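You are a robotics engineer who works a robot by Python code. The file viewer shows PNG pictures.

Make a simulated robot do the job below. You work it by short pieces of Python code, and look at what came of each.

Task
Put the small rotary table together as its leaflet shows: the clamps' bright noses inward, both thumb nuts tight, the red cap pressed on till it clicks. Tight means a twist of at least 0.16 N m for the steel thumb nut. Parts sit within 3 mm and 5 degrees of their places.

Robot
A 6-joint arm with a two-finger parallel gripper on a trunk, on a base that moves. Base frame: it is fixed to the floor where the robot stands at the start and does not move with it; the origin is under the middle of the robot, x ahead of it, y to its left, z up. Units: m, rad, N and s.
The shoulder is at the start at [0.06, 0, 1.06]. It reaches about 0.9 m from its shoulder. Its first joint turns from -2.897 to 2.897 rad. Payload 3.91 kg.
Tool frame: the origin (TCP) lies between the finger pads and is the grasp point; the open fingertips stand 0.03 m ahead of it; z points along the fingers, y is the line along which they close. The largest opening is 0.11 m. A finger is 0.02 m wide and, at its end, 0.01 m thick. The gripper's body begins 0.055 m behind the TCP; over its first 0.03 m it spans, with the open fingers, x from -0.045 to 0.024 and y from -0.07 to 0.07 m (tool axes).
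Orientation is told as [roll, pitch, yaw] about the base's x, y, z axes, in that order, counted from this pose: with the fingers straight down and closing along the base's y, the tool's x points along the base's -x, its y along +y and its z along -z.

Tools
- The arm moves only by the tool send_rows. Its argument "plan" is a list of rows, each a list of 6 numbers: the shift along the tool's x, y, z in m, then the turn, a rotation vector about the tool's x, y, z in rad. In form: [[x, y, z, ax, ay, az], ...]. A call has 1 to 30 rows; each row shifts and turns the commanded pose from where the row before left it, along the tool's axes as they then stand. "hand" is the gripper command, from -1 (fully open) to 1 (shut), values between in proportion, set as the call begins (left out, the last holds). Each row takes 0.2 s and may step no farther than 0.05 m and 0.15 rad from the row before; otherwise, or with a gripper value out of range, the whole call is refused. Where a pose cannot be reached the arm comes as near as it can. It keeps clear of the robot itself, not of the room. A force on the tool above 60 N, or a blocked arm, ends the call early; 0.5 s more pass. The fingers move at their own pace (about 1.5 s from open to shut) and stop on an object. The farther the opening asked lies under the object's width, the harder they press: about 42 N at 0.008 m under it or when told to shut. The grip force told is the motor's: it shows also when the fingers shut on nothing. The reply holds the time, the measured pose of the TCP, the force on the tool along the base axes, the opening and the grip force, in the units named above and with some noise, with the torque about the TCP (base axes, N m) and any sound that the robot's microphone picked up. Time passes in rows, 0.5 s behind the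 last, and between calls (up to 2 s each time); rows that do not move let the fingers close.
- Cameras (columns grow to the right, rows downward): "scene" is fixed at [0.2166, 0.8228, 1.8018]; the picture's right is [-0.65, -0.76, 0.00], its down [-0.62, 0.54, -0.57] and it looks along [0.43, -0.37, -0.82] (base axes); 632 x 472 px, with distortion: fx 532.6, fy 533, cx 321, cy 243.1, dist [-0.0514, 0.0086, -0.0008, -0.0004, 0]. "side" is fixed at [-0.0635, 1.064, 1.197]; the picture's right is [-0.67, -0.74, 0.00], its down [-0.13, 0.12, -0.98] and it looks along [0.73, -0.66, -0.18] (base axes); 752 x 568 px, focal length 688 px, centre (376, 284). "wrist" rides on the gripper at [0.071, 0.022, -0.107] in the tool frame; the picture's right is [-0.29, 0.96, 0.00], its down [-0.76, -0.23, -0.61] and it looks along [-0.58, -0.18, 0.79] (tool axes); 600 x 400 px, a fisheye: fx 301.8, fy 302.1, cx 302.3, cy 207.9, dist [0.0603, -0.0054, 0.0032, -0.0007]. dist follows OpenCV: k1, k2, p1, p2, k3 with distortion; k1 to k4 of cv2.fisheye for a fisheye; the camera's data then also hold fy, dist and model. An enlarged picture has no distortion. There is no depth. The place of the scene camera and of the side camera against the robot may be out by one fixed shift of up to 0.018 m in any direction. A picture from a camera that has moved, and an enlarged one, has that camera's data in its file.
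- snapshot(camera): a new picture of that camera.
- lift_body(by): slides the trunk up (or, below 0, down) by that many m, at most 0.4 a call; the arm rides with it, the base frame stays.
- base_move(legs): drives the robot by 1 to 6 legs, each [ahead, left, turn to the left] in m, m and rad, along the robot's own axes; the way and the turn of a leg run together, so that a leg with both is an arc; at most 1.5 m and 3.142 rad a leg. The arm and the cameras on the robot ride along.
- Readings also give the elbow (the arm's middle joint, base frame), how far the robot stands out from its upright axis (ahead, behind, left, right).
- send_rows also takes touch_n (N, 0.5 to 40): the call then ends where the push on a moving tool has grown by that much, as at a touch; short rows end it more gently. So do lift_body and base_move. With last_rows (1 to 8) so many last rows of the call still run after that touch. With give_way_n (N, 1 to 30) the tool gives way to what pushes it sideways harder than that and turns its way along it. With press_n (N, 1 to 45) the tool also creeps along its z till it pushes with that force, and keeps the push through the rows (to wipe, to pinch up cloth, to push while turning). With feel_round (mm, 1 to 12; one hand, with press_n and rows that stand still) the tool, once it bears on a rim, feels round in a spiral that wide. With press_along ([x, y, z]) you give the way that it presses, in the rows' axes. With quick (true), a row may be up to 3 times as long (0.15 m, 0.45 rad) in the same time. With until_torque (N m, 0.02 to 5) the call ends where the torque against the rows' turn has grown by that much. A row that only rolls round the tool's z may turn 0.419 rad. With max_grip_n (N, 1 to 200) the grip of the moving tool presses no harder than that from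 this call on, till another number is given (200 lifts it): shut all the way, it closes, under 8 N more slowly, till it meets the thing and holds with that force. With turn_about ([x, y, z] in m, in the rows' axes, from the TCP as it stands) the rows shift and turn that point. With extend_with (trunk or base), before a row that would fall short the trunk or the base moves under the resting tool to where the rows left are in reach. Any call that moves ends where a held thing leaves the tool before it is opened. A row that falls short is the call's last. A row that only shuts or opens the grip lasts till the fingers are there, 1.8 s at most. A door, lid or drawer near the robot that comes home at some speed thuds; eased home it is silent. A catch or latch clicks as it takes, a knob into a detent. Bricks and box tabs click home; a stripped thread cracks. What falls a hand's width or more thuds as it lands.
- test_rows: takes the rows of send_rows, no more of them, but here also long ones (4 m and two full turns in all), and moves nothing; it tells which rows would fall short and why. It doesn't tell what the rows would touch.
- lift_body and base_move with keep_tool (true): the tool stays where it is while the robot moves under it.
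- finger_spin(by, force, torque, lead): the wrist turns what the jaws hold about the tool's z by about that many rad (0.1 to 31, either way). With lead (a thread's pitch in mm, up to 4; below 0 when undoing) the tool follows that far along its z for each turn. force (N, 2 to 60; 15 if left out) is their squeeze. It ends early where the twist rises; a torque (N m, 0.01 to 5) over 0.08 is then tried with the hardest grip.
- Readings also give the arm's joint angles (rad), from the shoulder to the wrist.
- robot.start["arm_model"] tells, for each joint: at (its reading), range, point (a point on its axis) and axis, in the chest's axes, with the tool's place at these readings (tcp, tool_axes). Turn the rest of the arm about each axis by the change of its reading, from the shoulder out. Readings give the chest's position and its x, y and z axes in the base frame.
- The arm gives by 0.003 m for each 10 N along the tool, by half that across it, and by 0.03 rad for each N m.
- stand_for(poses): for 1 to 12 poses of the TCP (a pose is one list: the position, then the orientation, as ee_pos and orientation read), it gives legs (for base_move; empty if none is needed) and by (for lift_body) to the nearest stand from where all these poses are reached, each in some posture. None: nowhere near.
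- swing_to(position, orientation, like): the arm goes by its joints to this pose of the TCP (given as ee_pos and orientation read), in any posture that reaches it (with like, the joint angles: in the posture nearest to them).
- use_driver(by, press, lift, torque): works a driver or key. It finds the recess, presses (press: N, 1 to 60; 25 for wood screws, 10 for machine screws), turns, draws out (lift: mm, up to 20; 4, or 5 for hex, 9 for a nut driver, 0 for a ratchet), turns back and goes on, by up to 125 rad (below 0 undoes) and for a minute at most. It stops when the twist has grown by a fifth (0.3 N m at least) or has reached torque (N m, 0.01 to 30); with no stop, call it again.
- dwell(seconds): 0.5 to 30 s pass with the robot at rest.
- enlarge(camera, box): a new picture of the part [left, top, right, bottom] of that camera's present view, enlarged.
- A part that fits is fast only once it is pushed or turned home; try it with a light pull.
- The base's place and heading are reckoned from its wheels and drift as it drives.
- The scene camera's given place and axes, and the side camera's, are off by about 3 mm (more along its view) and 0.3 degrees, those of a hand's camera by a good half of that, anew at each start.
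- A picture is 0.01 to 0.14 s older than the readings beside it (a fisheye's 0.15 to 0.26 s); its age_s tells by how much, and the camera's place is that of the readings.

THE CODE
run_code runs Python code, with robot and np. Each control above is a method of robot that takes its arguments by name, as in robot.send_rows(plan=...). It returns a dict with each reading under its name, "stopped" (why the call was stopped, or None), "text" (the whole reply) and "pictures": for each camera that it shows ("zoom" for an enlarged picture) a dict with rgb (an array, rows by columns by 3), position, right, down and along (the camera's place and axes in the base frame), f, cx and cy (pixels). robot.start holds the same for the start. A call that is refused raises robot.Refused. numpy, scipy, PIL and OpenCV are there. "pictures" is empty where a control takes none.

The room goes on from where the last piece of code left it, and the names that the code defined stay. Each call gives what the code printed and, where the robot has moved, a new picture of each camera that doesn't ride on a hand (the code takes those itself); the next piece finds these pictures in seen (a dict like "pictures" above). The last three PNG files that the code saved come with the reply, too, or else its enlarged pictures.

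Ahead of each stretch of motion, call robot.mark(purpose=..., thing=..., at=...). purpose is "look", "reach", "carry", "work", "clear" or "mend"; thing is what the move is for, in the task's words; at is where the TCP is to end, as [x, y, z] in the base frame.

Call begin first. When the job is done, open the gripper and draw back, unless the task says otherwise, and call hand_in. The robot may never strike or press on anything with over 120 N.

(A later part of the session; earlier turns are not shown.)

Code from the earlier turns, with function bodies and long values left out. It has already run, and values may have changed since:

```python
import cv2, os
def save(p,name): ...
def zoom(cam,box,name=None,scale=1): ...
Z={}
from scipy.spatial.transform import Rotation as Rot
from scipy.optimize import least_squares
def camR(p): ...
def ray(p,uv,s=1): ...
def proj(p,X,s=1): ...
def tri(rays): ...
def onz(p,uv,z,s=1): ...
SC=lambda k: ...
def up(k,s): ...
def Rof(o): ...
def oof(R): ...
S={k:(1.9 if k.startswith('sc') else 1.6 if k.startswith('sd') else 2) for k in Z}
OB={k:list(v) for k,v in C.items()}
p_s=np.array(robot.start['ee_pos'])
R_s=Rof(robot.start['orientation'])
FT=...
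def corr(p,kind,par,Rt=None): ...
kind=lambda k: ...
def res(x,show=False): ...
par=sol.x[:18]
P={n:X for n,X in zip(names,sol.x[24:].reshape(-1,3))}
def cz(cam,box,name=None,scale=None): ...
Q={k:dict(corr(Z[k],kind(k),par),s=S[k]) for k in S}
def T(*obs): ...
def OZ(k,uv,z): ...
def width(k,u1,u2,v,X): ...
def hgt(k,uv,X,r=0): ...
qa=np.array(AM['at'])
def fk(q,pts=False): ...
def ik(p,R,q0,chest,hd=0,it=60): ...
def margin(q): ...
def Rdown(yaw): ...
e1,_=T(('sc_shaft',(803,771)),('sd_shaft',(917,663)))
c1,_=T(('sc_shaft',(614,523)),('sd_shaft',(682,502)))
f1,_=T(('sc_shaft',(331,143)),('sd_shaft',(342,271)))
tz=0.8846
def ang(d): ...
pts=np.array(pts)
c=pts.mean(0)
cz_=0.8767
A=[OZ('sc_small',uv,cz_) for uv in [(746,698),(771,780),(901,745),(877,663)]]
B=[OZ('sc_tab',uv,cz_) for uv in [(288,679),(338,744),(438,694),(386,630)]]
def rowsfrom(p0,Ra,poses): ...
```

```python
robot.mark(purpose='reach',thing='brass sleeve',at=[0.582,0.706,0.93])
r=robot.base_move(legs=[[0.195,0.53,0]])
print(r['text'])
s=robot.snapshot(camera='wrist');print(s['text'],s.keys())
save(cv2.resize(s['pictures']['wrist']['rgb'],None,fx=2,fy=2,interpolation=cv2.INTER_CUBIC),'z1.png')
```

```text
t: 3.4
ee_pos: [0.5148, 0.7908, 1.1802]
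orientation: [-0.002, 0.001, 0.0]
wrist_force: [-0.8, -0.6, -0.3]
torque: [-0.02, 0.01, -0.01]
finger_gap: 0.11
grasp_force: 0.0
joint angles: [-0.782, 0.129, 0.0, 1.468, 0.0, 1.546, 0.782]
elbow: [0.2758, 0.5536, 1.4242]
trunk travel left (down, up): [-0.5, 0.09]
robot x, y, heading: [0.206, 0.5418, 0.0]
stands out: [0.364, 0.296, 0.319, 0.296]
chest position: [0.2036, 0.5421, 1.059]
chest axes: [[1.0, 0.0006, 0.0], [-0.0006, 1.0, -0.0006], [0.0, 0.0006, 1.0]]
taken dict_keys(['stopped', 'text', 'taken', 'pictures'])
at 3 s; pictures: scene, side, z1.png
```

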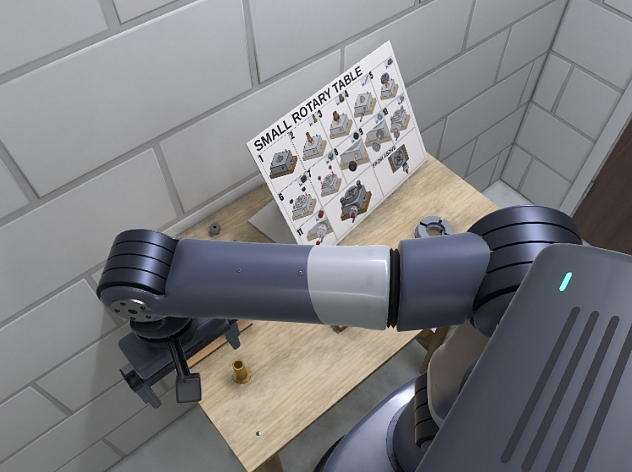

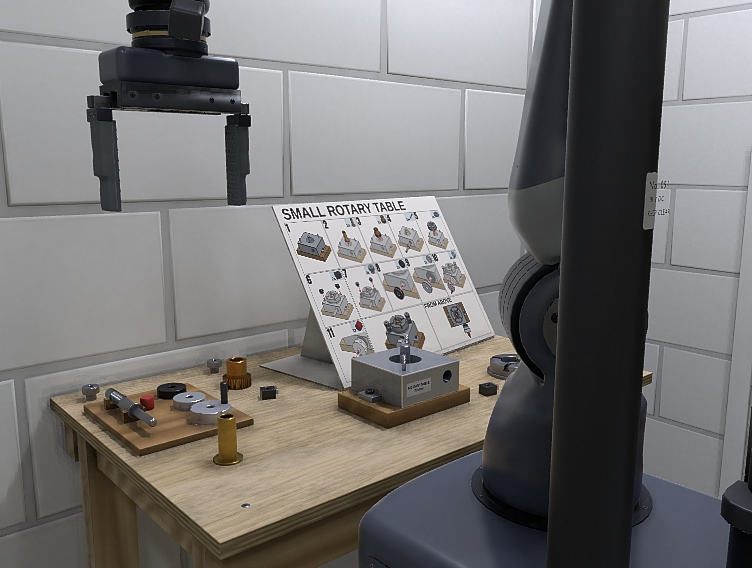

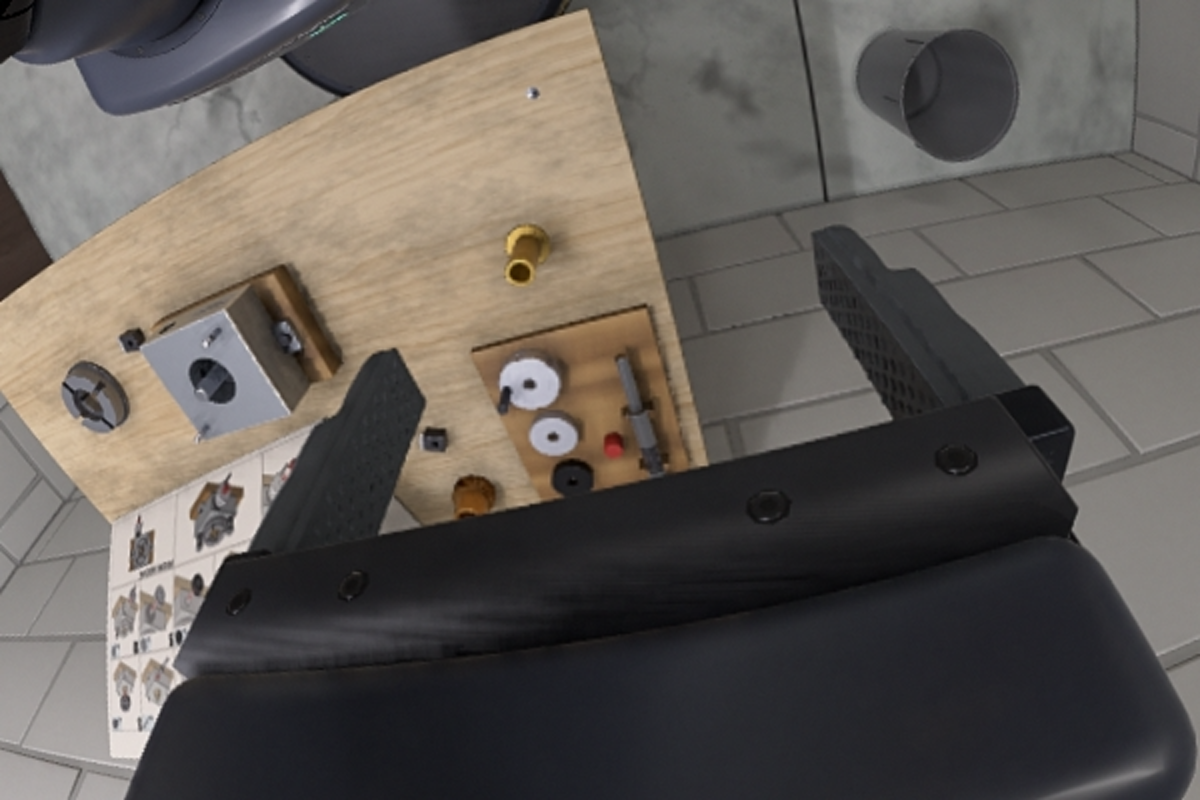

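```python
p_1=np.array(r['ee_pos']);R_1=Rof(r['orientation'])
Z['w1_house']=zoom('wrist',[55,125,175,230],'z1.png',2)
Z['w1_tray']=zoom('wrist',[205,145,345,265],'z2.png',2)
Z['w1_sl']=zoom('wrist',[200,0,340,150],'z3.png',2)
print({k:v for k,v in Z['w1_sl'].items() if k!='rgb'})
```

```text
{'position': array([0.4423, 0.8112, 1.2871]), 'right': array([ 0.2887,  0.9574, -0.0021]), 'down': array([ 0.7607, -0.228 ,  0.6077]), 'along': array([ 0.5814, -0.1771, -0.7941]), 'f': 952.4, 'cx': 424.2, 'cy': 784.9, 'age_s': 0.217}
at 3 s; pictures: z1.png, z2.png, z3.png
```

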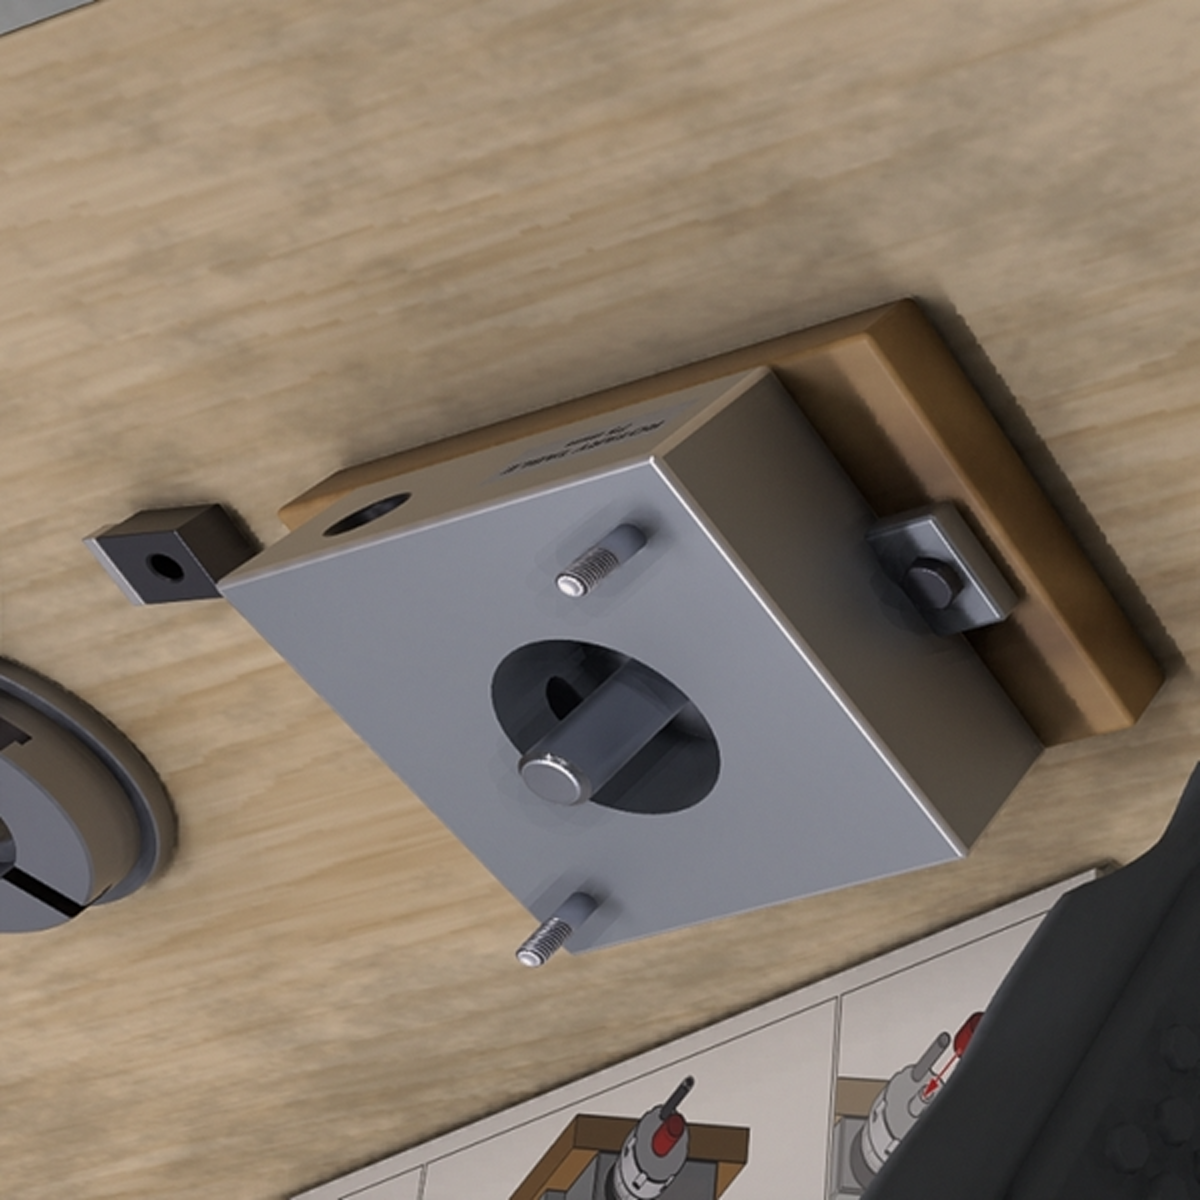

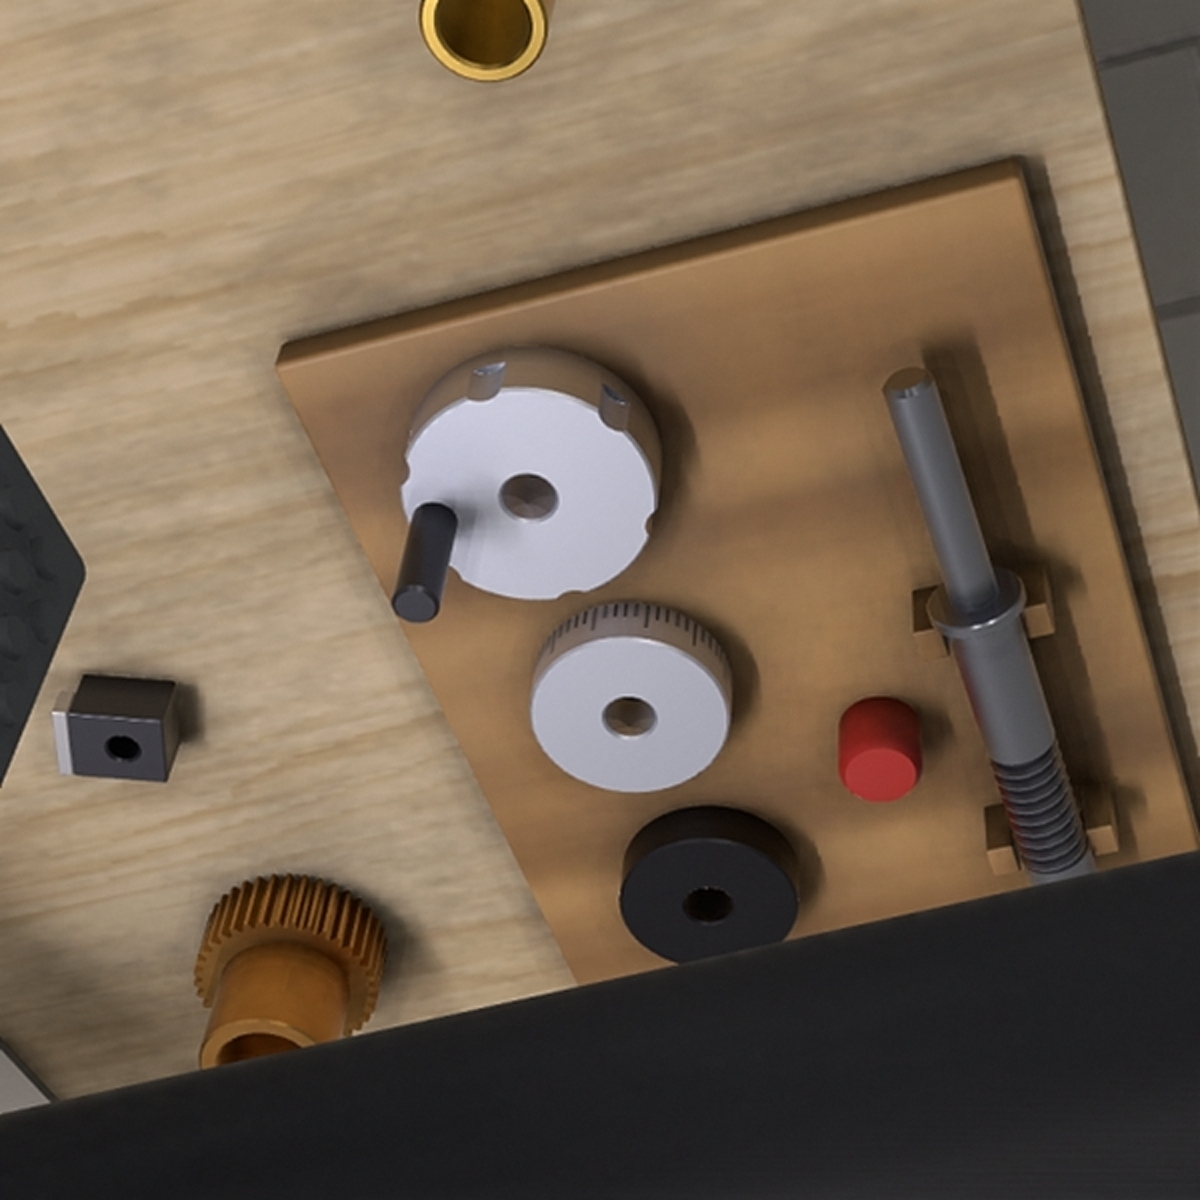

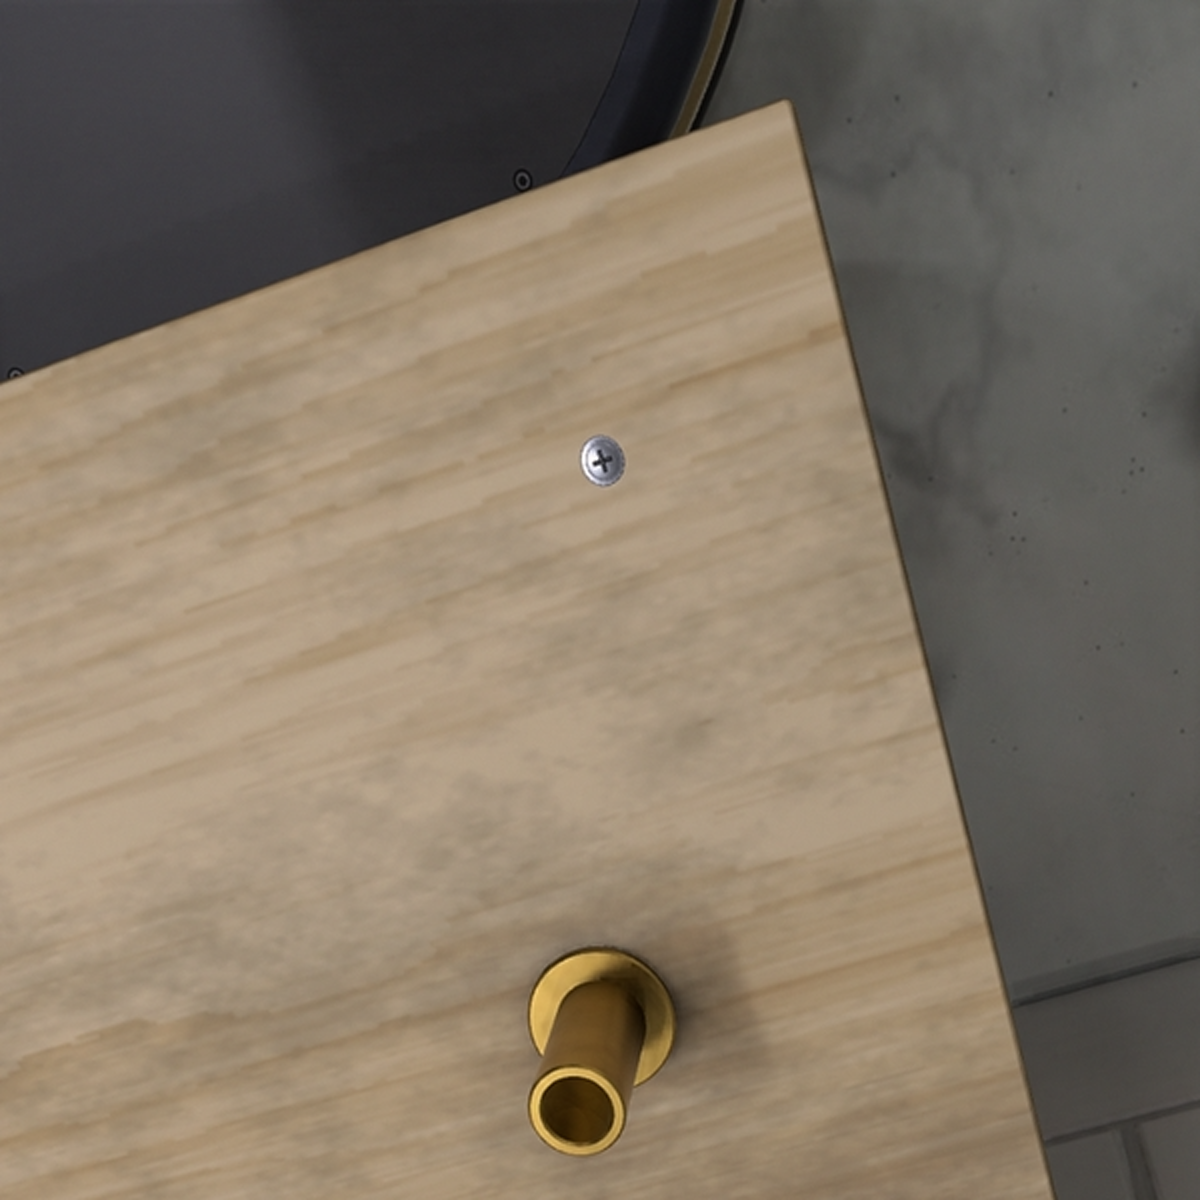

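```python
Z['sd_grip1']=zoom('side',[75,70,275,220],'z1.png',1.6)
Z['sc_grip1']=zoom('scene',[95,300,235,420],'z2.png',1.9)
```

```text
at 3 s; pictures: z1.png, z2.png
```

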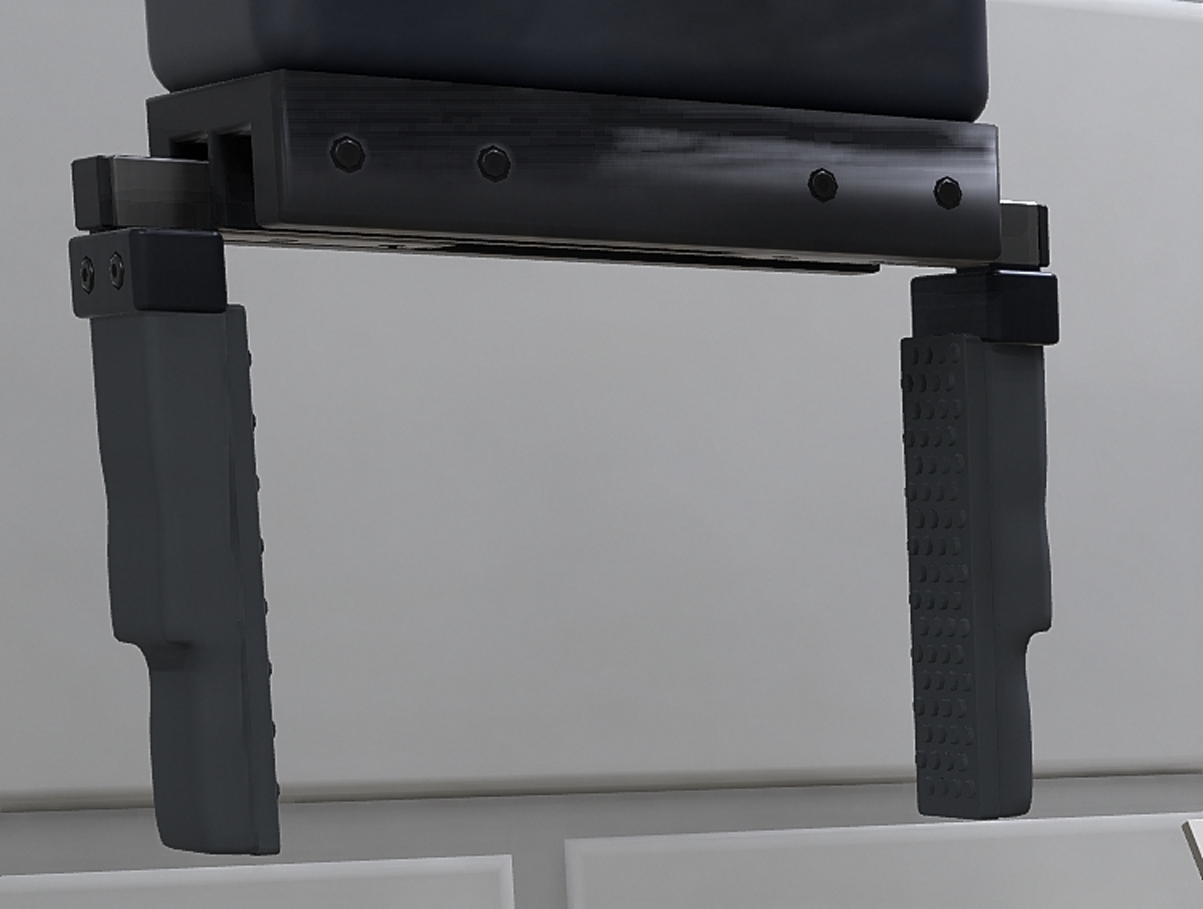

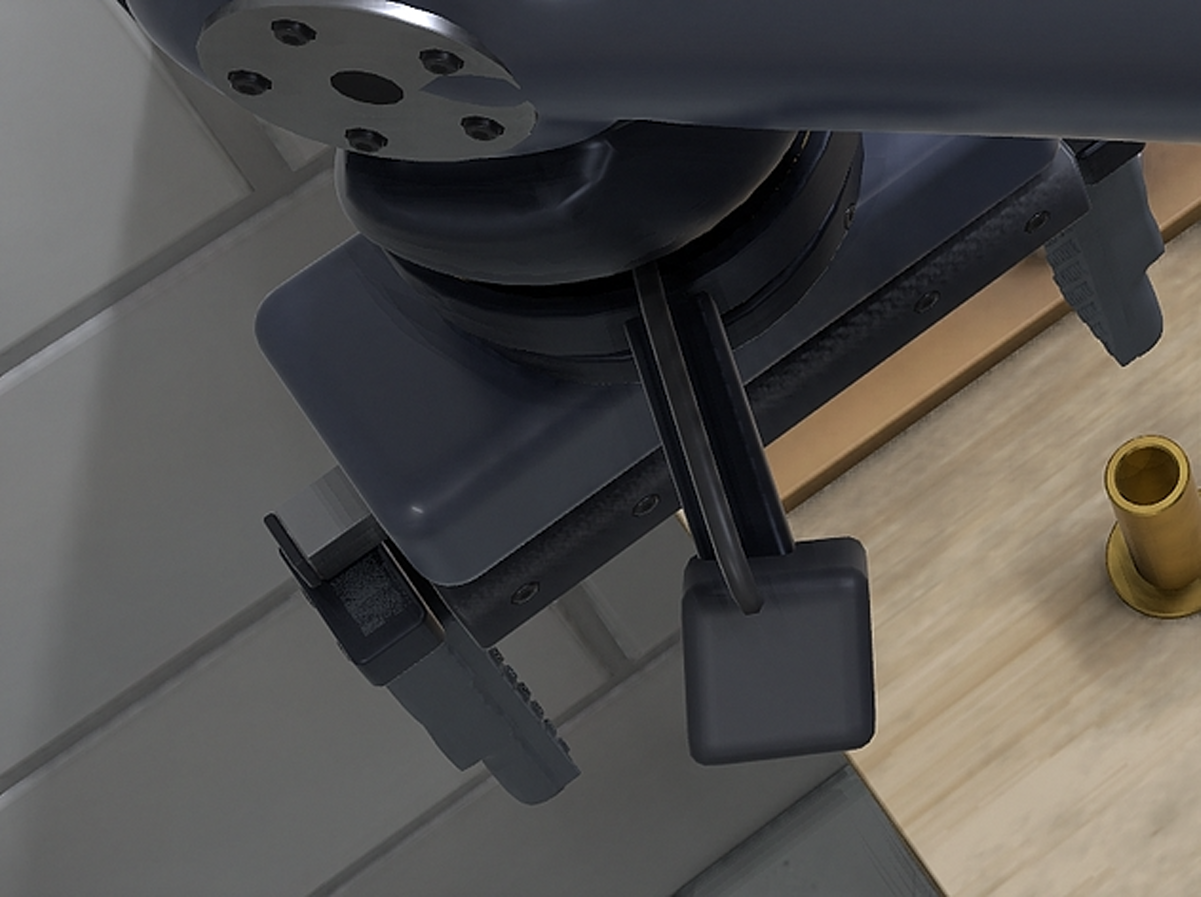

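```python
from scipy.sparse import lil_matrix
PAIRS=[(p_s,R_s,np.array(Z['w0_tab']['position']),camR(Z['w0_tab'])),(p_1,R_1,np.array(Z['w1_sl']['position']),camR(Z['w1_sl']))]
def mount():
    t=np.mean([R.T@(c-p) for p,R,c,Rc in PAIRS],0)
    Rm=Rot.from_matrix([R.T@Rc for p,R,c,Rc in PAIRS]).mean().as_matrix()
    return t,Rm
def toolfromcam(c,Rc):
    t,Rm=mount();R=Rc@Rm.T;return c-R@t,R
for k in ['w1_house','w1_tray','w1_sl']:S[k]=2
S['sd_grip1']=1.6;S['sc_grip1']=1.9
POSE={'0':(0,np.array(Z['w0_tab']['position']),camR(Z['w0_tab'])),'1':(1,np.array(Z['w1_sl']['position']),camR(Z['w1_sl']))}
VP={k:'0' for k in S if k.startswith('w0') or k in('sd_grip','sc_grip')}
VP.update({k:'1' for k in ['w1_house','w1_tray','w1_sl','sd_grip1','sc_grip1']})
HB={k:OB.pop(k) for k in ['fs1','fs2','gs1','gs2','gs3']}
HB['gs1']+=[('sd_grip1',(348,154)),('sc_grip1',(526,593))]
HB['gs2']+=[('sd_grip1',(495,163)),('sc_grip1',(645,505))]
HB['gs3']+=[('sd_grip1',(823,185)),('sc_grip1',(927,301))]
HB['gs4']=[('sd_grip1',(948,193)),('sc_grip1',(1037,222)),('sd_grip',(938,182))]
HB['fs1']+=[('sd_grip1',(87,274))];HB['fs2']+=[('sd_grip1',(116,270))]
FT+=[('sd_grip1',(919,815),-1,-1),('sd_grip1',(980,820),1,-1),('sd_grip1',(280,855),1,1)]
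for n,uv in dict(h_near=(655,459),h_right=(220,583),h_left=(964,855),stud_n=(570,585),stud_f=(529,957),post=(551,782),bore=(367,514),clampB=(166,567),b_near_t=(868,334),b_near_b=(911,297),b_left_t=(1134,726),h_near_b=(771,367)).items(): OB[n].append(('w1_house',uv))
for n,uv in dict(wheel=(529,497),dial=(630,717),black=(708,903),cap=(879,773),handle=(416,602),clampA=(123,747),tray_r=(276,364),tray_n=(1020,177)).items(): OB[n].append(('w1_tray',uv))
OB['scr2'].append(('w1_sl',(602,461)));OB['sleeve'].append(('w1_sl',(577,1111)))
OB['post'][1]=('sd_house',(603,172))
BA={}
def runBA(show=True):
    global par,P,HP,DR
    names=list(OB);hn=list(HB);pn=list(POSE);ns=max(v[0] for v in POSE.values())
    tm,Rm=mount()
    def unpack(x):
        i=24;D=np.r_[np.zeros((1,3)),x[i:i+3*ns].reshape(-1,3)];i+=3*ns
        dp=x[i:i+6*len(pn)].reshape(-1,6);i+=6*len(pn)
        H=x[i:i+3*len(hn)].reshape(-1,3);i+=3*len(hn)
        return x[:18],x[18:21],x[21:24],D,dp,H,x[i:].reshape(-1,3)
    def res(x,show=False):
        pr,sh,(fw,fg,fz),D,dp,H,X=unpack(x);r=[];TP={};CP={}
        for k,d in zip(pn,dp):
            st,c,Rc=POSE[k];Rz=Rot.from_euler('z',D[st,2]).as_matrix();c0=np.array([.58,.43,0])
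            Rt=Rc@Rm.T;pt=c-Rt@tm
            pt=Rz@(pt-c0)+c0+np.r_[D[st,:2],0]+d[:3];Rt=Rot.from_rotvec(d[3:]).as_matrix()@Rz@Rt
            TP[k]=(pt,Rt);Rc2=Rt@Rm;CP[k]=(pt+Rt@tm+Rc2@pr[12:15],Rc2@Rot.from_rotvec(pr[15:18]).as_matrix())
            r+=list(d[:3]/.0004)+list(d[3:]/.0015)
        for kk,cam,i in (('sc','sc_house',0),('sd','sd_house',6)):
            CP[kk]=(np.array(Z[cam]['position'])+pr[i:i+3],FIXR[kk]@Rot.from_rotvec(pr[i+3:i+6]).as_matrix())
        def pj(k,X):
            c,Rc=CP[VP[k]] if kind(k)=='w' else CP[kind(k)];z=Z[k];q=(X-c)@Rc
            return (q[:2]/q[2]*z['f']+[z['cx'],z['cy']])*S[k]-.5
        def add(n,k,X,uv,sg):
            e=pj(k,X)-uv;sg=sg*(1 if kind(k)!='w' else 1.3);r.extend(e/sg)
            if show and np.abs(e).max()>2*sg: print(n,k,e)
        for n,Xi in zip(names,X):
            for k,uv in OB[n]: add(n,k,Xi,uv,1.5)
        for n,Xi in zip(hn,H):
            for k,uv in HB[n]: pt,Rt=TP[VP[k]];add(n,k,pt+Rt@Xi,uv,1.5)
        for k,uv,sx,sy in FT: pt,Rt=TP[VP[k]];add('ft',k,pt+Rt@np.array([sx*fw,sy*fg,fz]),uv,2.5)
        r+=list((pr[0:3]-sh)/.003)+list((pr[6:9]-sh)/.003)+list(sh/.01)+list(pr[3:6]/.005)+list(pr[9:12]/.005)+list(pr[12:15]/.0017)+list(pr[15:18]/.003)
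        r+=[(fw-.01)/.001,(fg-.055)/.0007,(fz-.03)/.0005]+list(D[1:].ravel()/.02)
        g=lambda n:X[names.index(n)];h=lambda n:H[hn.index(n)]
        for grp in [('scr1','scr2','scr3'),('nut1','nut2'),('clampA','clampB'),('h_left','h_near','h_right'),('tray_n','tray_l','tray_r','tray_f')]:
            for n in grp[1:]: r.append((g(n)[2]-g(grp[0])[2])/.0003)
        r+=[(h('fs1')[0]+h('fs2')[0])/.0003,(h('gs1')[1]+h('gs4')[1])/.0003,(h('gs2')[1]+h('gs3')[1])/.0003]
        for n in ('gs2','gs3','gs4'): r+=[(h(n)[0]-h('gs1')[0])/.0001,(h(n)[2]-h('gs1')[2])/.0001]
        return np.array(r)
    H0=dict(fs1=[-.0055,.07,-.048],fs2=[.0055,.07,-.048],gs1=[.023,.046,-.063],gs2=[.023,.025,-.063],gs3=[.023,-.025,-.063],gs4=[.023,-.046,-.063]);H0.update(BA.get('H',{}))
    D0=np.zeros((ns,3));Dp=BA.get('D',D0[:0]);D0[:len(Dp)]=Dp
    x0=np.r_[par,0,0,0,.01,.055,.03,D0.ravel(),np.zeros(6*len(pn)),np.ravel([H0[n] for n in hn]),np.ravel([P[n] for n in names])]
    sol=least_squares(res,x0,x_scale=.001,loss='soft_l1',max_nfev=25)
    if show: res(sol.x,True)
    par,sh,ff,D,dp,H,X=unpack(sol.x)
    P.update(dict(zip(names,X)));HP=dict(zip(hn,H));DR=D;BA.update(H=HP,D=D[1:],dp=dict(zip(pn,dp)))
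    if show: print('cost',sol.cost,'par',par.reshape(6,3),ff,'drift',D,'dp',dp,sep='\n')
FIXR={'sc':camR(Z['sc_house']),'sd':camR(Z['sd_house'])}
runBA()
print(HP);print(mount())
for n in OB: print(n,P[n])
```

```text
tray_n w1_tray [-4.8063  0.1053]
ft w0_fr [-1.3658 -6.5987]
cost
33.987852339770924
par
[[-0.0031  0.0073 -0.0045]
 [ 0.0015 -0.0031  0.0031]
 [-0.0021  0.0059 -0.0052]
 [ 0.0003  0.0025 -0.0025]
 [ 0.0013  0.0005  0.0017]
 [ 0.0031 -0.0009  0.0016]]
[0.0099 0.0555 0.0299]
drift
[[ 0.      0.      0.    ]
 [-0.0015 -0.0034 -0.0015]]
dp
[[ 0.     -0.     -0.0003 -0.0003  0.0004  0.0002]
 [-0.     -0.      0.0003  0.     -0.     -0.    ]]
{'fs1': array([-0.0055,  0.0706, -0.0483]), 'fs2': array([ 0.0056,  0.0707, -0.0483]), 'gs1': array([ 0.0233,  0.0456, -0.0636]), 'gs2': array([ 0.0233,  0.025 , -0.0636]), 'gs3': array([ 0.0233, -0.0251, -0.0637]), 'gs4': array([ 0.0233, -0.0455, -0.0636])}
(array([ 0.072 ,  0.0207, -0.1072]), array([[-0.2896, -0.7597, -0.5823],
       [ 0.9572, -0.2301, -0.1759],
       [-0.0004, -0.6083,  0.7937]]))
h_left [0.6295 0.4877 0.9269]
h_near [0.529  0.4889 0.9269]
h_right [0.5263 0.384  0.9269]
stud_n [0.5416 0.4739 0.9482]
stud_f [0.6156 0.3967 0.9478]
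post [0.5782 0.4358 0.9477]
bore [0.526  0.4079 0.9102]
h_near_b [0.5288 0.489  0.8844]
b_near_t [0.5288 0.5127 0.8838]
b_near_b [0.5289 0.5124 0.863 ]
b_left_t [0.6304 0.5108 0.8831]
b_right_t [0.5258 0.3602 0.8834]
nut1 [0.8847 0.7489 0.882 ]
black [0.8011 0.6685 0.8841]
dial [0.7451 0.6705 0.8849]
wheel [0.6856 0.6717 0.8879]
handle [0.6852 0.6524 0.9154]
cap [0.7723 0.7165 0.888 ]
shaft_end [0.6821 0.7483 0.8873]
sleeve [0.5833 0.7068 0.9136]
tray_n [0.6555 0.7771 0.8713]
tray_l [0.8419 0.7741 0.8711]
tray_r [0.6526 0.6303 0.8712]
tray_f [0.8391 0.6269 0.8713]
nut2 [0.8835 0.5575 0.8821]
gear [0.8021 0.5651 0.9028]
clampA [0.728  0.5608 0.8764]
clampB [0.5309 0.3161 0.8763]
stand [0.8617 0.4883 0.8653]
scr1 [0.4661 0.0877 0.8627]
cor1 [0.4217 0.0382 0.8622]
scr2 [0.4793 0.7479 0.8627]
scr3 [0.9079 0.7388 0.8627]
at 3 s; pictures: none, as the robot has not moved
```

```python
from scipy.spatial.transform import Slerp
C0=np.array([.58,.43,0]);ST={'stand':1}
def o2w(p,R):
    d=DR[ST['stand']];Rz=Rot.from_euler('z',d[2]).as_matrix();return Rz@(np.array(p)-C0)+C0+np.r_[d[:2],0],Rz@R
def w2o(p,R=np.eye(3)):
    d=DR[ST['stand']];Rz=Rot.from_euler('z',-d[2]).as_matrix();return Rz@(np.array(p)-C0-np.r_[d[:2],0])+C0,Rz@R
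LOG=[]
def upd(r,pair=True):
    w=robot.snapshot(camera='wrist')['pictures']['wrist']
    c=np.array(w['position']);Rc=camR(w);p=np.array(r['ee_pos']);R=Rof(r['orientation'])
    if pair: PAIRS.append((p,R,c,Rc))
    ST.update(r=r,w=w,c=c,Rc=Rc);LOG.append((r,c,Rc))
    pc,Rt=toolfromcam(c,Rc);ST['p'],ST['R']=o2w(pc,Rt);ST['pe'],ST['Re']=o2w(p,R)
def tip(p=None,R=None):
    p=ST['p'] if p is None else p;R=ST['R'] if R is None else R;return p+.03*R[:,2]
def tcp(t,R): return np.array(t,float)-.03*R[:,2]
def rep(r=None):
    r=r or ST['r']
    print('tip',tip(),'(ee',tip(ST['pe'],ST['Re']),') rpy',np.degrees(oof(ST['R'])).round(2),'F',r['wrist_force'],'M',r['torque'],'gap',r['finger_gap'],'grip',r['grasp_force'],'stop',r['stopped'])
    known=('t:','ee_pos','orientation','wrist_force','torque:','finger_gap','grasp_force','joint angles','elbow','trunk travel','robot x','stands out','chest')
    for l in r['text'].split('\n'):
        if not l.startswith(known): print('  >>',l)
def plan(wps,v=.2,w=.6,acc=.45,blend=.03,start=None,vend=0):
    """wps: list of (tip position, R) in the room frame; smooth path, returns list of (tcp,R) a row each"""
    p0,Ra=start or (tip(),ST['R'])
    pts=[np.array(p0)]+[np.array(a,float) for a,b in wps];Rs=[Ra]+[b for a,b in wps]
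    k=v/w;dense=[pts[0]];dR=[Rot.from_matrix(Rs[0]).as_quat()];ds=.001
    for i in range(1,len(pts)):
        rv=Rot.from_matrix(Rs[i-1].T@Rs[i]).as_rotvec();Ls=max(np.linalg.norm(pts[i]-pts[i-1]),k*np.linalg.norm(rv),1e-6);n=max(2,int(np.ceil(Ls/ds)))
        for u in np.linspace(0,1,n+1)[1:]:
            dense.append(pts[i-1]+u*(pts[i]-pts[i-1]));q=Rot.from_matrix(Rs[i-1]@Rot.from_rotvec(rv*u).as_matrix()).as_quat();dR.append(q if q@dR[-1]>0 else -q)
    D=np.c_[np.array(dense),np.array(dR)];m=min(int(blend/ds),len(D)//2-1)
    if len(pts)>2 and m>1:
        E=np.r_[np.repeat(D[:1],2*m,0),D,np.repeat(D[-1:],2*m,0)];ker=np.hanning(2*m+1);ker/=ker.sum()
        D=np.array([np.convolve(E[:,j],ker,'valid') for j in range(7)]).T
    Qs=Rot.from_quat(D[:,3:]);st=np.maximum(np.linalg.norm(np.diff(D[:,:3],axis=0),axis=1),k*(Qs[:-1].inv()*Qs[1:]).magnitude())+1e-12
    s=np.r_[0,np.cumsum(st)];Lt=s[-1];vm=min(v,np.sqrt(Lt*acc));ta=vm/acc;Tt=Lt/vm+ta;n=max(1,int(np.ceil(Tt/.2)));t=np.arange(1,n+1)/n*Tt
    ss=np.where(t<ta,.5*acc*t**2,np.where(t>Tt-ta,Lt-.5*acc*(Tt-t)**2,.5*acc*ta**2+vm*(t-ta)))
    out=[]
    for x in ss:
        d=np.array([np.interp(x,s,D[:,j]) for j in range(7)]);R=Rot.from_quat(d[3:]).as_matrix();out.append((tcp(d[:3],R),R))
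    return out
def hv(gap): return float(np.clip(1-gap/.055,-1,1))
def run(poses,gap=None,tail=0,frm=None,**kw):
    p0,Ra=frm or (ST['p'],ST['R'])
    rows=rowsfrom(p0,Ra,poses)+[[0.]*6]*tail
    if gap is not None: kw['hand']=hv(gap)
    for i in range(0,len(rows),30):
        r=robot.send_rows(plan=rows[i:i+30],**kw)
        if r['stopped']: break
    ST['cmd']=poses[-1] if poses else ST.get('cmd');upd(r);rep();return r
def go(wps,gap=None,v=.2,w=.6,blend=.03,acc=.45,tail=0,**kw): return run(plan(wps,v,w,acc,blend),gap,tail,**kw)
def grip(gap=0,**kw):
    r=robot.send_rows(plan=[[0.]*6],hand=hv(gap),**kw);upd(r);rep();return r
def mark(purpose,thing,t,R): robot.mark(purpose=purpose,thing=thing,at=[float(x) for x in w2o(tcp(t,R))[0]])
def chk(poses):
    r=ST['r'];q=np.array(r['joint angles']);ch=np.array(r['chest position']);hd=r['robot x, y, heading'][2];Qs=[]
    for p,R in poses:
        po,Ro=w2o(p,R);q,e=ik(po,Ro,q,ch,hd);Qs.append(np.r_[q,e,margin(q)])
    Qs=np.array(Qs);print('rows',len(poses),'ik err',Qs[:,7].max().round(4),'margin',Qs[:,8].min().round(2),'max dq',np.abs(np.diff(Qs[:,:7],axis=0)).max().round(2) if len(Qs)>1 else 0,'q end',Qs[-1,:7].round(2));return Qs
upd(r,False)
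zt=0.8625
Rg=Rdown(0);tg=P['sleeve']+[0,0,-.017]
ps=plan([(tg+[0,0,.06],Rg),(tg,Rg)]);chk(ps)
mark('reach','brass sleeve',tg,Rg)
run(ps,gap=.045);print(tg)
```

```text
rows 10 ik err 0.0 margin 0.48 max dq 0.11 q end [-0.49  0.5   0.    1.86 -0.    0.77  0.48]
tip [0.587  0.7075 0.9   ] (ee [0.5865 0.7066 0.8998] ) rpy [0.07 0.03 0.02] F [-0.2, 0.2, -0.1] M [0.03, 0.01, 0.01] gap 0.0448 grip 0.0 stop None
  >> joints allow a turn about the tool's z of: [2.443, -3.491]
[0.5833 0.7068 0.8966]
at 6 s; pictures: scene, side
```

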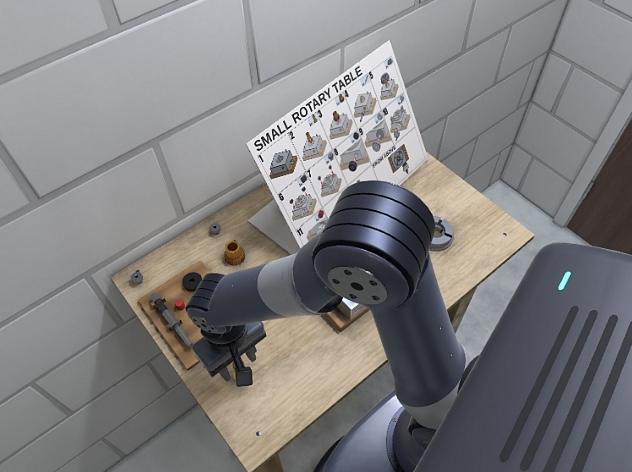

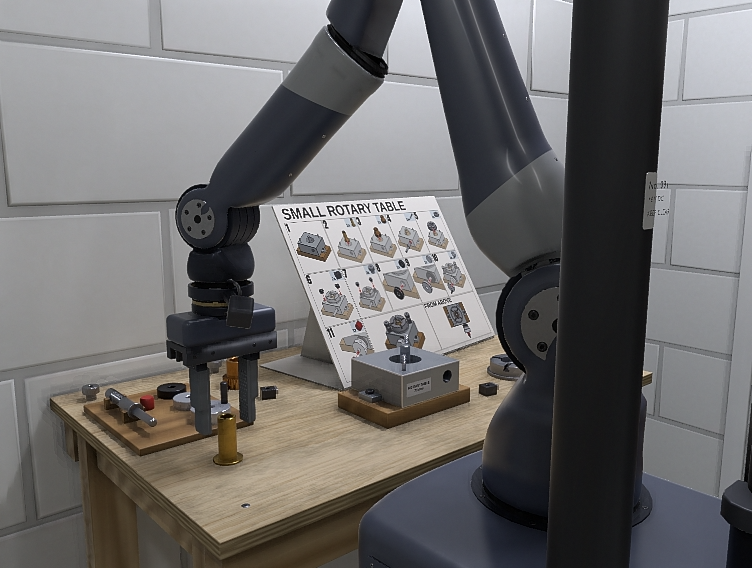

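```python
def cam_now(p,cam):
    q=dict(p)
    if cam=='wrist':
        c,Rc=o2w(np.array(p['position']),camR(p));q['position']=c;q['right'],q['down'],q['along']=Rc.T
        return corr(q,'w',par)
    k='sc' if cam=='scene' else 'sd';z=Z[k+'_house']
    for a in ('position','right','down','along'): q[a]=z[a]
    return corr(q,k,par)
def fullpix(cam,X):
    if cam=='wrist':
        q=cam_now(ST['w'],'wrist');d=(np.atleast_2d(X)-q['position'])@camR(q);K=np.array([[q['f'],0,q['cx']],[0,q['fy'],q['cy']],[0,0,1]])
        return cv2.fisheye.projectPoints(d[None].astype(float),np.zeros(3),np.zeros(3),K,np.array(q['dist'],float))[0][0]
    q=cam_now(robot.start['pictures'][cam],cam);d=(np.atleast_2d(X)-q['position'])@camR(q);K=np.array([[q['f'],0,q['cx']],[0,q.get('fy',q['f']),q['cy']],[0,0,1]])
    return cv2.projectPoints(d.astype(float),np.zeros(3),np.zeros(3),K,np.array(q.get('dist',np.zeros(5)),float))[0][:,0]
def look(cam,X,half=.04,key=None):
    W,H={'scene':(632,472),'side':(752,568),'wrist':(600,400)}[cam]
    q=cam_now(ST['w'] if cam=='wrist' else robot.start['pictures'][cam],cam);uv=fullpix(cam,X)[0]
    h=half/np.linalg.norm(X-q['position'])*q['f'];a=1 if cam=='wrist' else W/H
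    box=[max(0,uv[0]-h*a),max(0,uv[1]-h),min(W,uv[0]+h*a),min(H,uv[1]+h)]
    p=robot.enlarge(camera=cam,box=[float(b) for b in box])['pictures']['zoom']
    q=cam_now(p,cam);q['s']={'scene':1.9,'side':1.6,'wrist':2}[cam];q['rawp']=p;q['cam']=cam
    if key: Q[key]=q
    return q
def circ(c,ax,r,n=72):
    ax=np.array(ax,float);ax/=np.linalg.norm(ax);u=np.cross(ax,[1,0,0] if abs(ax[0])<.9 else [0,1,0]);u/=np.linalg.norm(u);v=np.cross(ax,u);t=np.linspace(0,2*np.pi,n+1)[:,None]
    return np.array(c)+r*(np.cos(t)*u+np.sin(t)*v)
def pads(gap=None):
    g=(ST['r']['finger_gap'] if gap is None else gap)/2+.0005
    return [ST['p']+np.array([[.01,s*g,0],[.01,s*g,.03],[-.01,s*g,.03],[-.01,s*g,0]])@ST['R'].T for s in(1,-1)]
def show(q,name,curves=(),gain=1,dots=True):
    im=cv2.resize(q['rgb'],None,fx=q['s'],fy=q['s'],interpolation=cv2.INTER_CUBIC)
    if gain!=1: im=(255*(im/255.)**(1/gain)).astype(np.uint8)
    im=np.ascontiguousarray(im);cols=[(0,255,0),(255,0,255),(0,255,255),(255,255,0),(255,60,60)]
    for i,c in enumerate(curves):
        uv=proj(q,np.atleast_2d(c),q['s'])
        if len(uv)>20 or len(uv)==1:
            for a in uv: cv2.circle(im,(int(round(a[0]*16)),int(round(a[1]*16))),24 if len(uv)>1 else 48,cols[i%5],-1,cv2.LINE_AA,4)
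        else: cv2.polylines(im,[np.round(uv*16).astype(np.int32)],False,cols[i%5],1,cv2.LINE_AA,4)
    save(im,name)
EZ=np.array([0,0,1.])
cv_=[circ(P['sleeve'],EZ,.01),circ([*P['sleeve'][:2],zt+.002],EZ,.0168)]+pads()
show(look('side',P['sleeve']+[0,0,-.015],.045,'a'),'z1.png',cv_)
show(look('wrist',P['sleeve']+[0,0,-.015],.045,'b'),'z2.png',cv_)
print(ST['r']['text'])
```

```text
t: 6.4
ee_pos: [0.5875, 0.7099, 0.9298]
orientation: [0.002, -0.001, 0.003]
wrist_force: [-0.2, 0.2, -0.1]
torque: [0.03, 0.01, 0.01]
finger_gap: 0.0448
grasp_force: 0.0
joint angles: [-0.478, 0.497, 0.0, 1.861, 0.003, 0.782, 0.476]
elbow: [0.3962, 0.6073, 1.3957]
joints allow a turn about the tool's z of: [2.443, -3.491]
trunk travel left (down, up): [-0.5, 0.09]
robot x, y, heading: [0.206, 0.5417, 0.0]
stands out: [0.441, 0.296, 0.296, 0.296]
chest position: [0.2041, 0.5422, 1.059]
chest axes: [[1.0, 0.0006, -0.0005], [-0.0006, 1.0, -0.0008], [0.0005, 0.0008, 1.0]]
at 6 s; pictures: z1.png, z2.png
```

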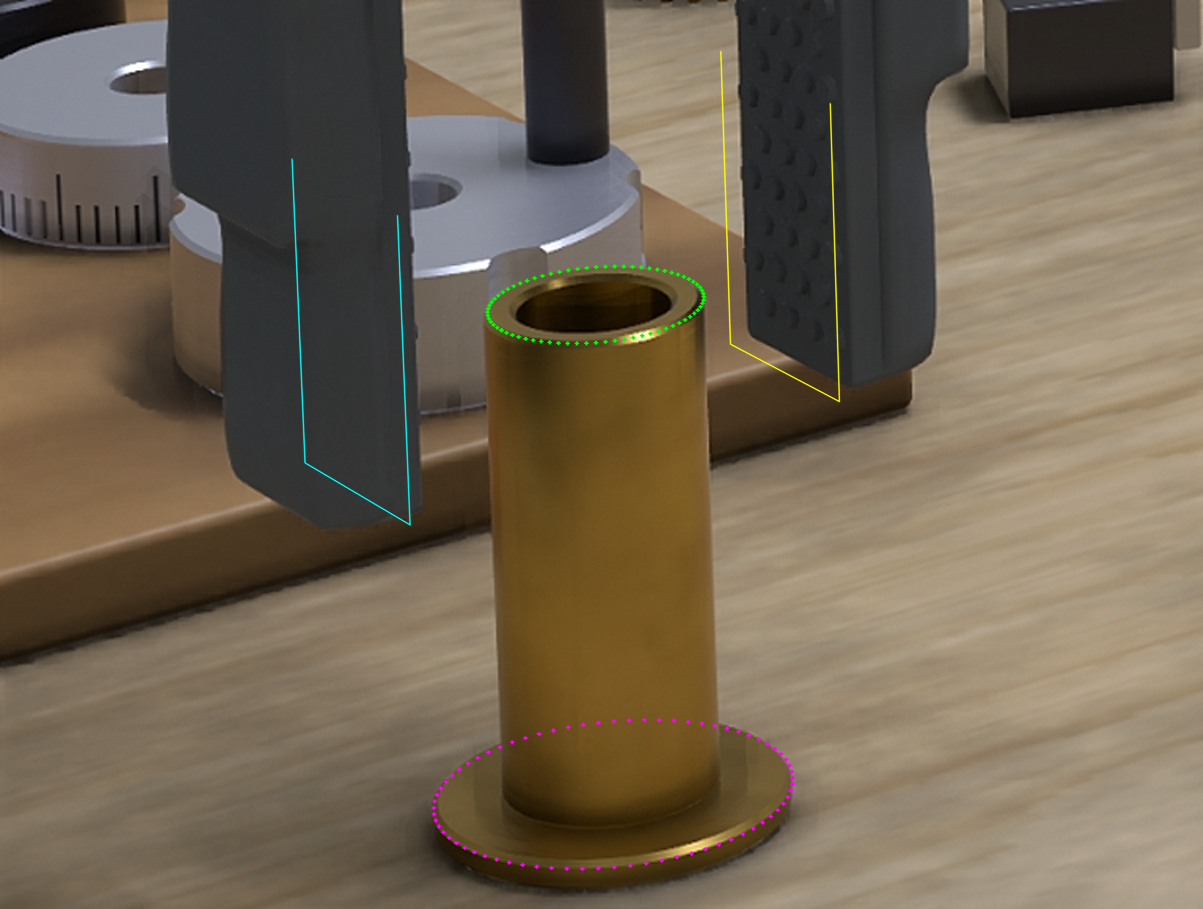

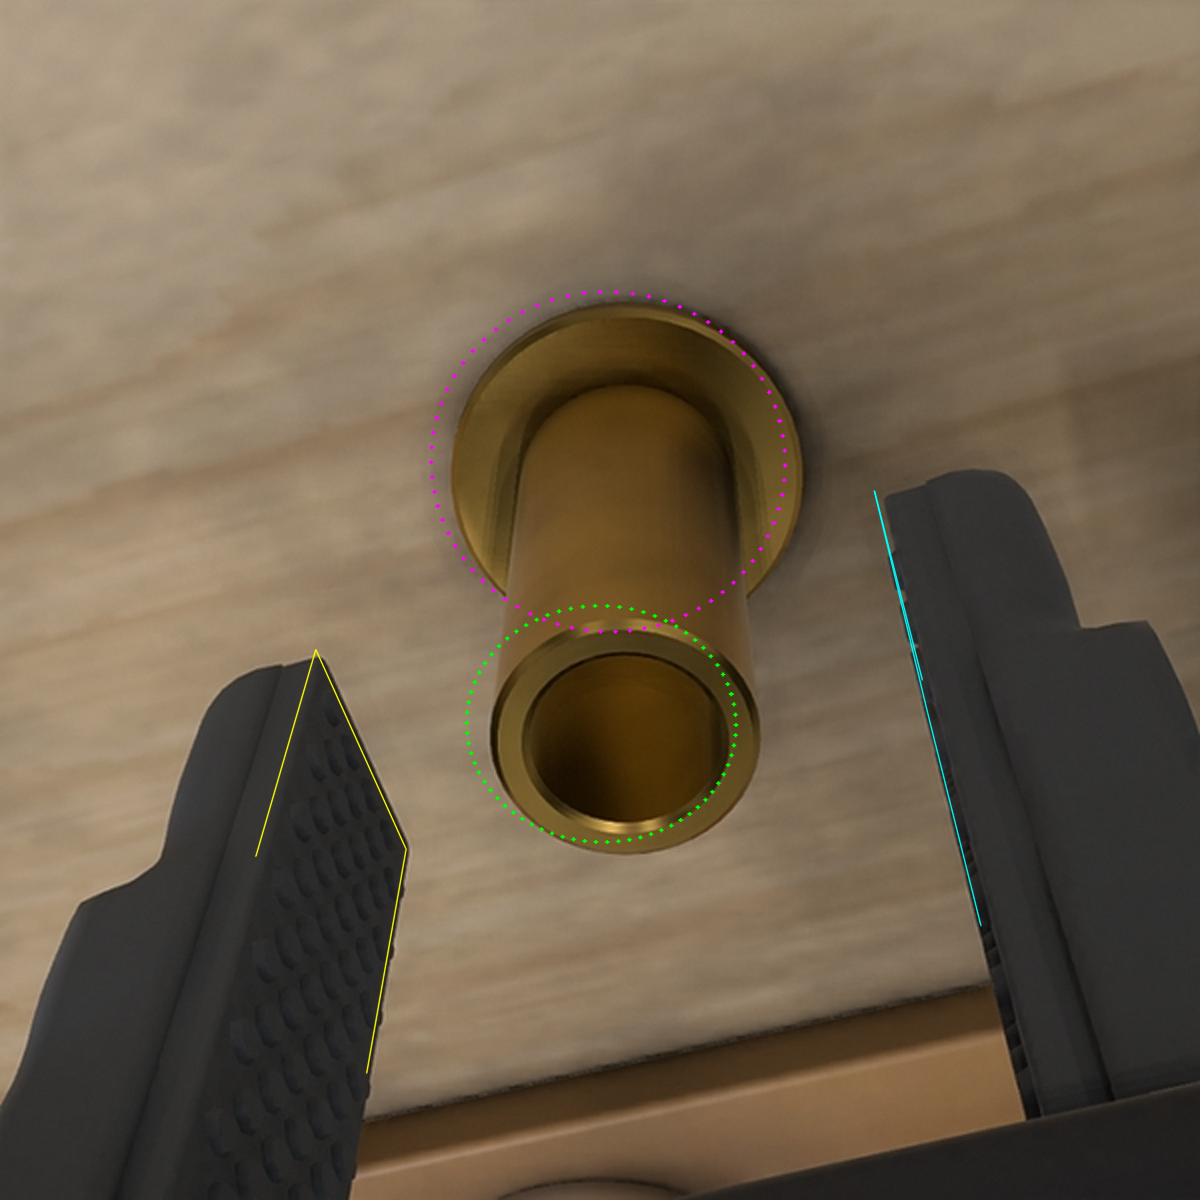

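```python
import time
print(ST['c'],Q['b']['rawp']['position'],Q['b']['rawp']['age_s'])
for r_,c,Rc in [(robot.start,PAIRS[0][2],PAIRS[0][3])]+LOG:
    p,R=fk(np.array(r_['joint angles']));A=np.array(r_['chest axes']).T
    print(r_['ee_pos'],np.array(r_['chest position'])+A@p,toolfromcam(c,Rc)[0],oof(toolfromcam(c,Rc)[1]),oof(A@R))
print(w2o(*ST['cmd'])[0])
t_=robot.test_rows(plan=[[0,0,0,0,0,0]]);print(t_.keys(),t_['text'])
```

```text
[0.5165 0.7319 1.0373] [0.5165 0.7319 1.0373] 0.244
[0.3106, 0.25, 1.1807] [0.3107 0.2472 1.18  ] [0.3109 0.25   1.1809] [-0.0014 -0.0001 -0.0004] [-0.0019  0.0017 -0.0001]
[0.5148, 0.7908, 1.1802] [0.513  0.7893 1.1803] [0.5139 0.7898 1.1798] [-0.0018  0.0006  0.0015] [-0.0009  0.0009  0.0005]
[0.5875, 0.7099, 0.9298] [0.5863 0.7091 0.9291] [0.5881 0.7109 0.93  ] [0.0011 0.0005 0.0019] [0.0025 0.     0.0005]
[0.5844 0.7102 0.9266]
dict_keys(['stopped', 'text', 'every row is in reach', 'pictures']) every row is in reach
at 6 s; pictures: scene, side
```

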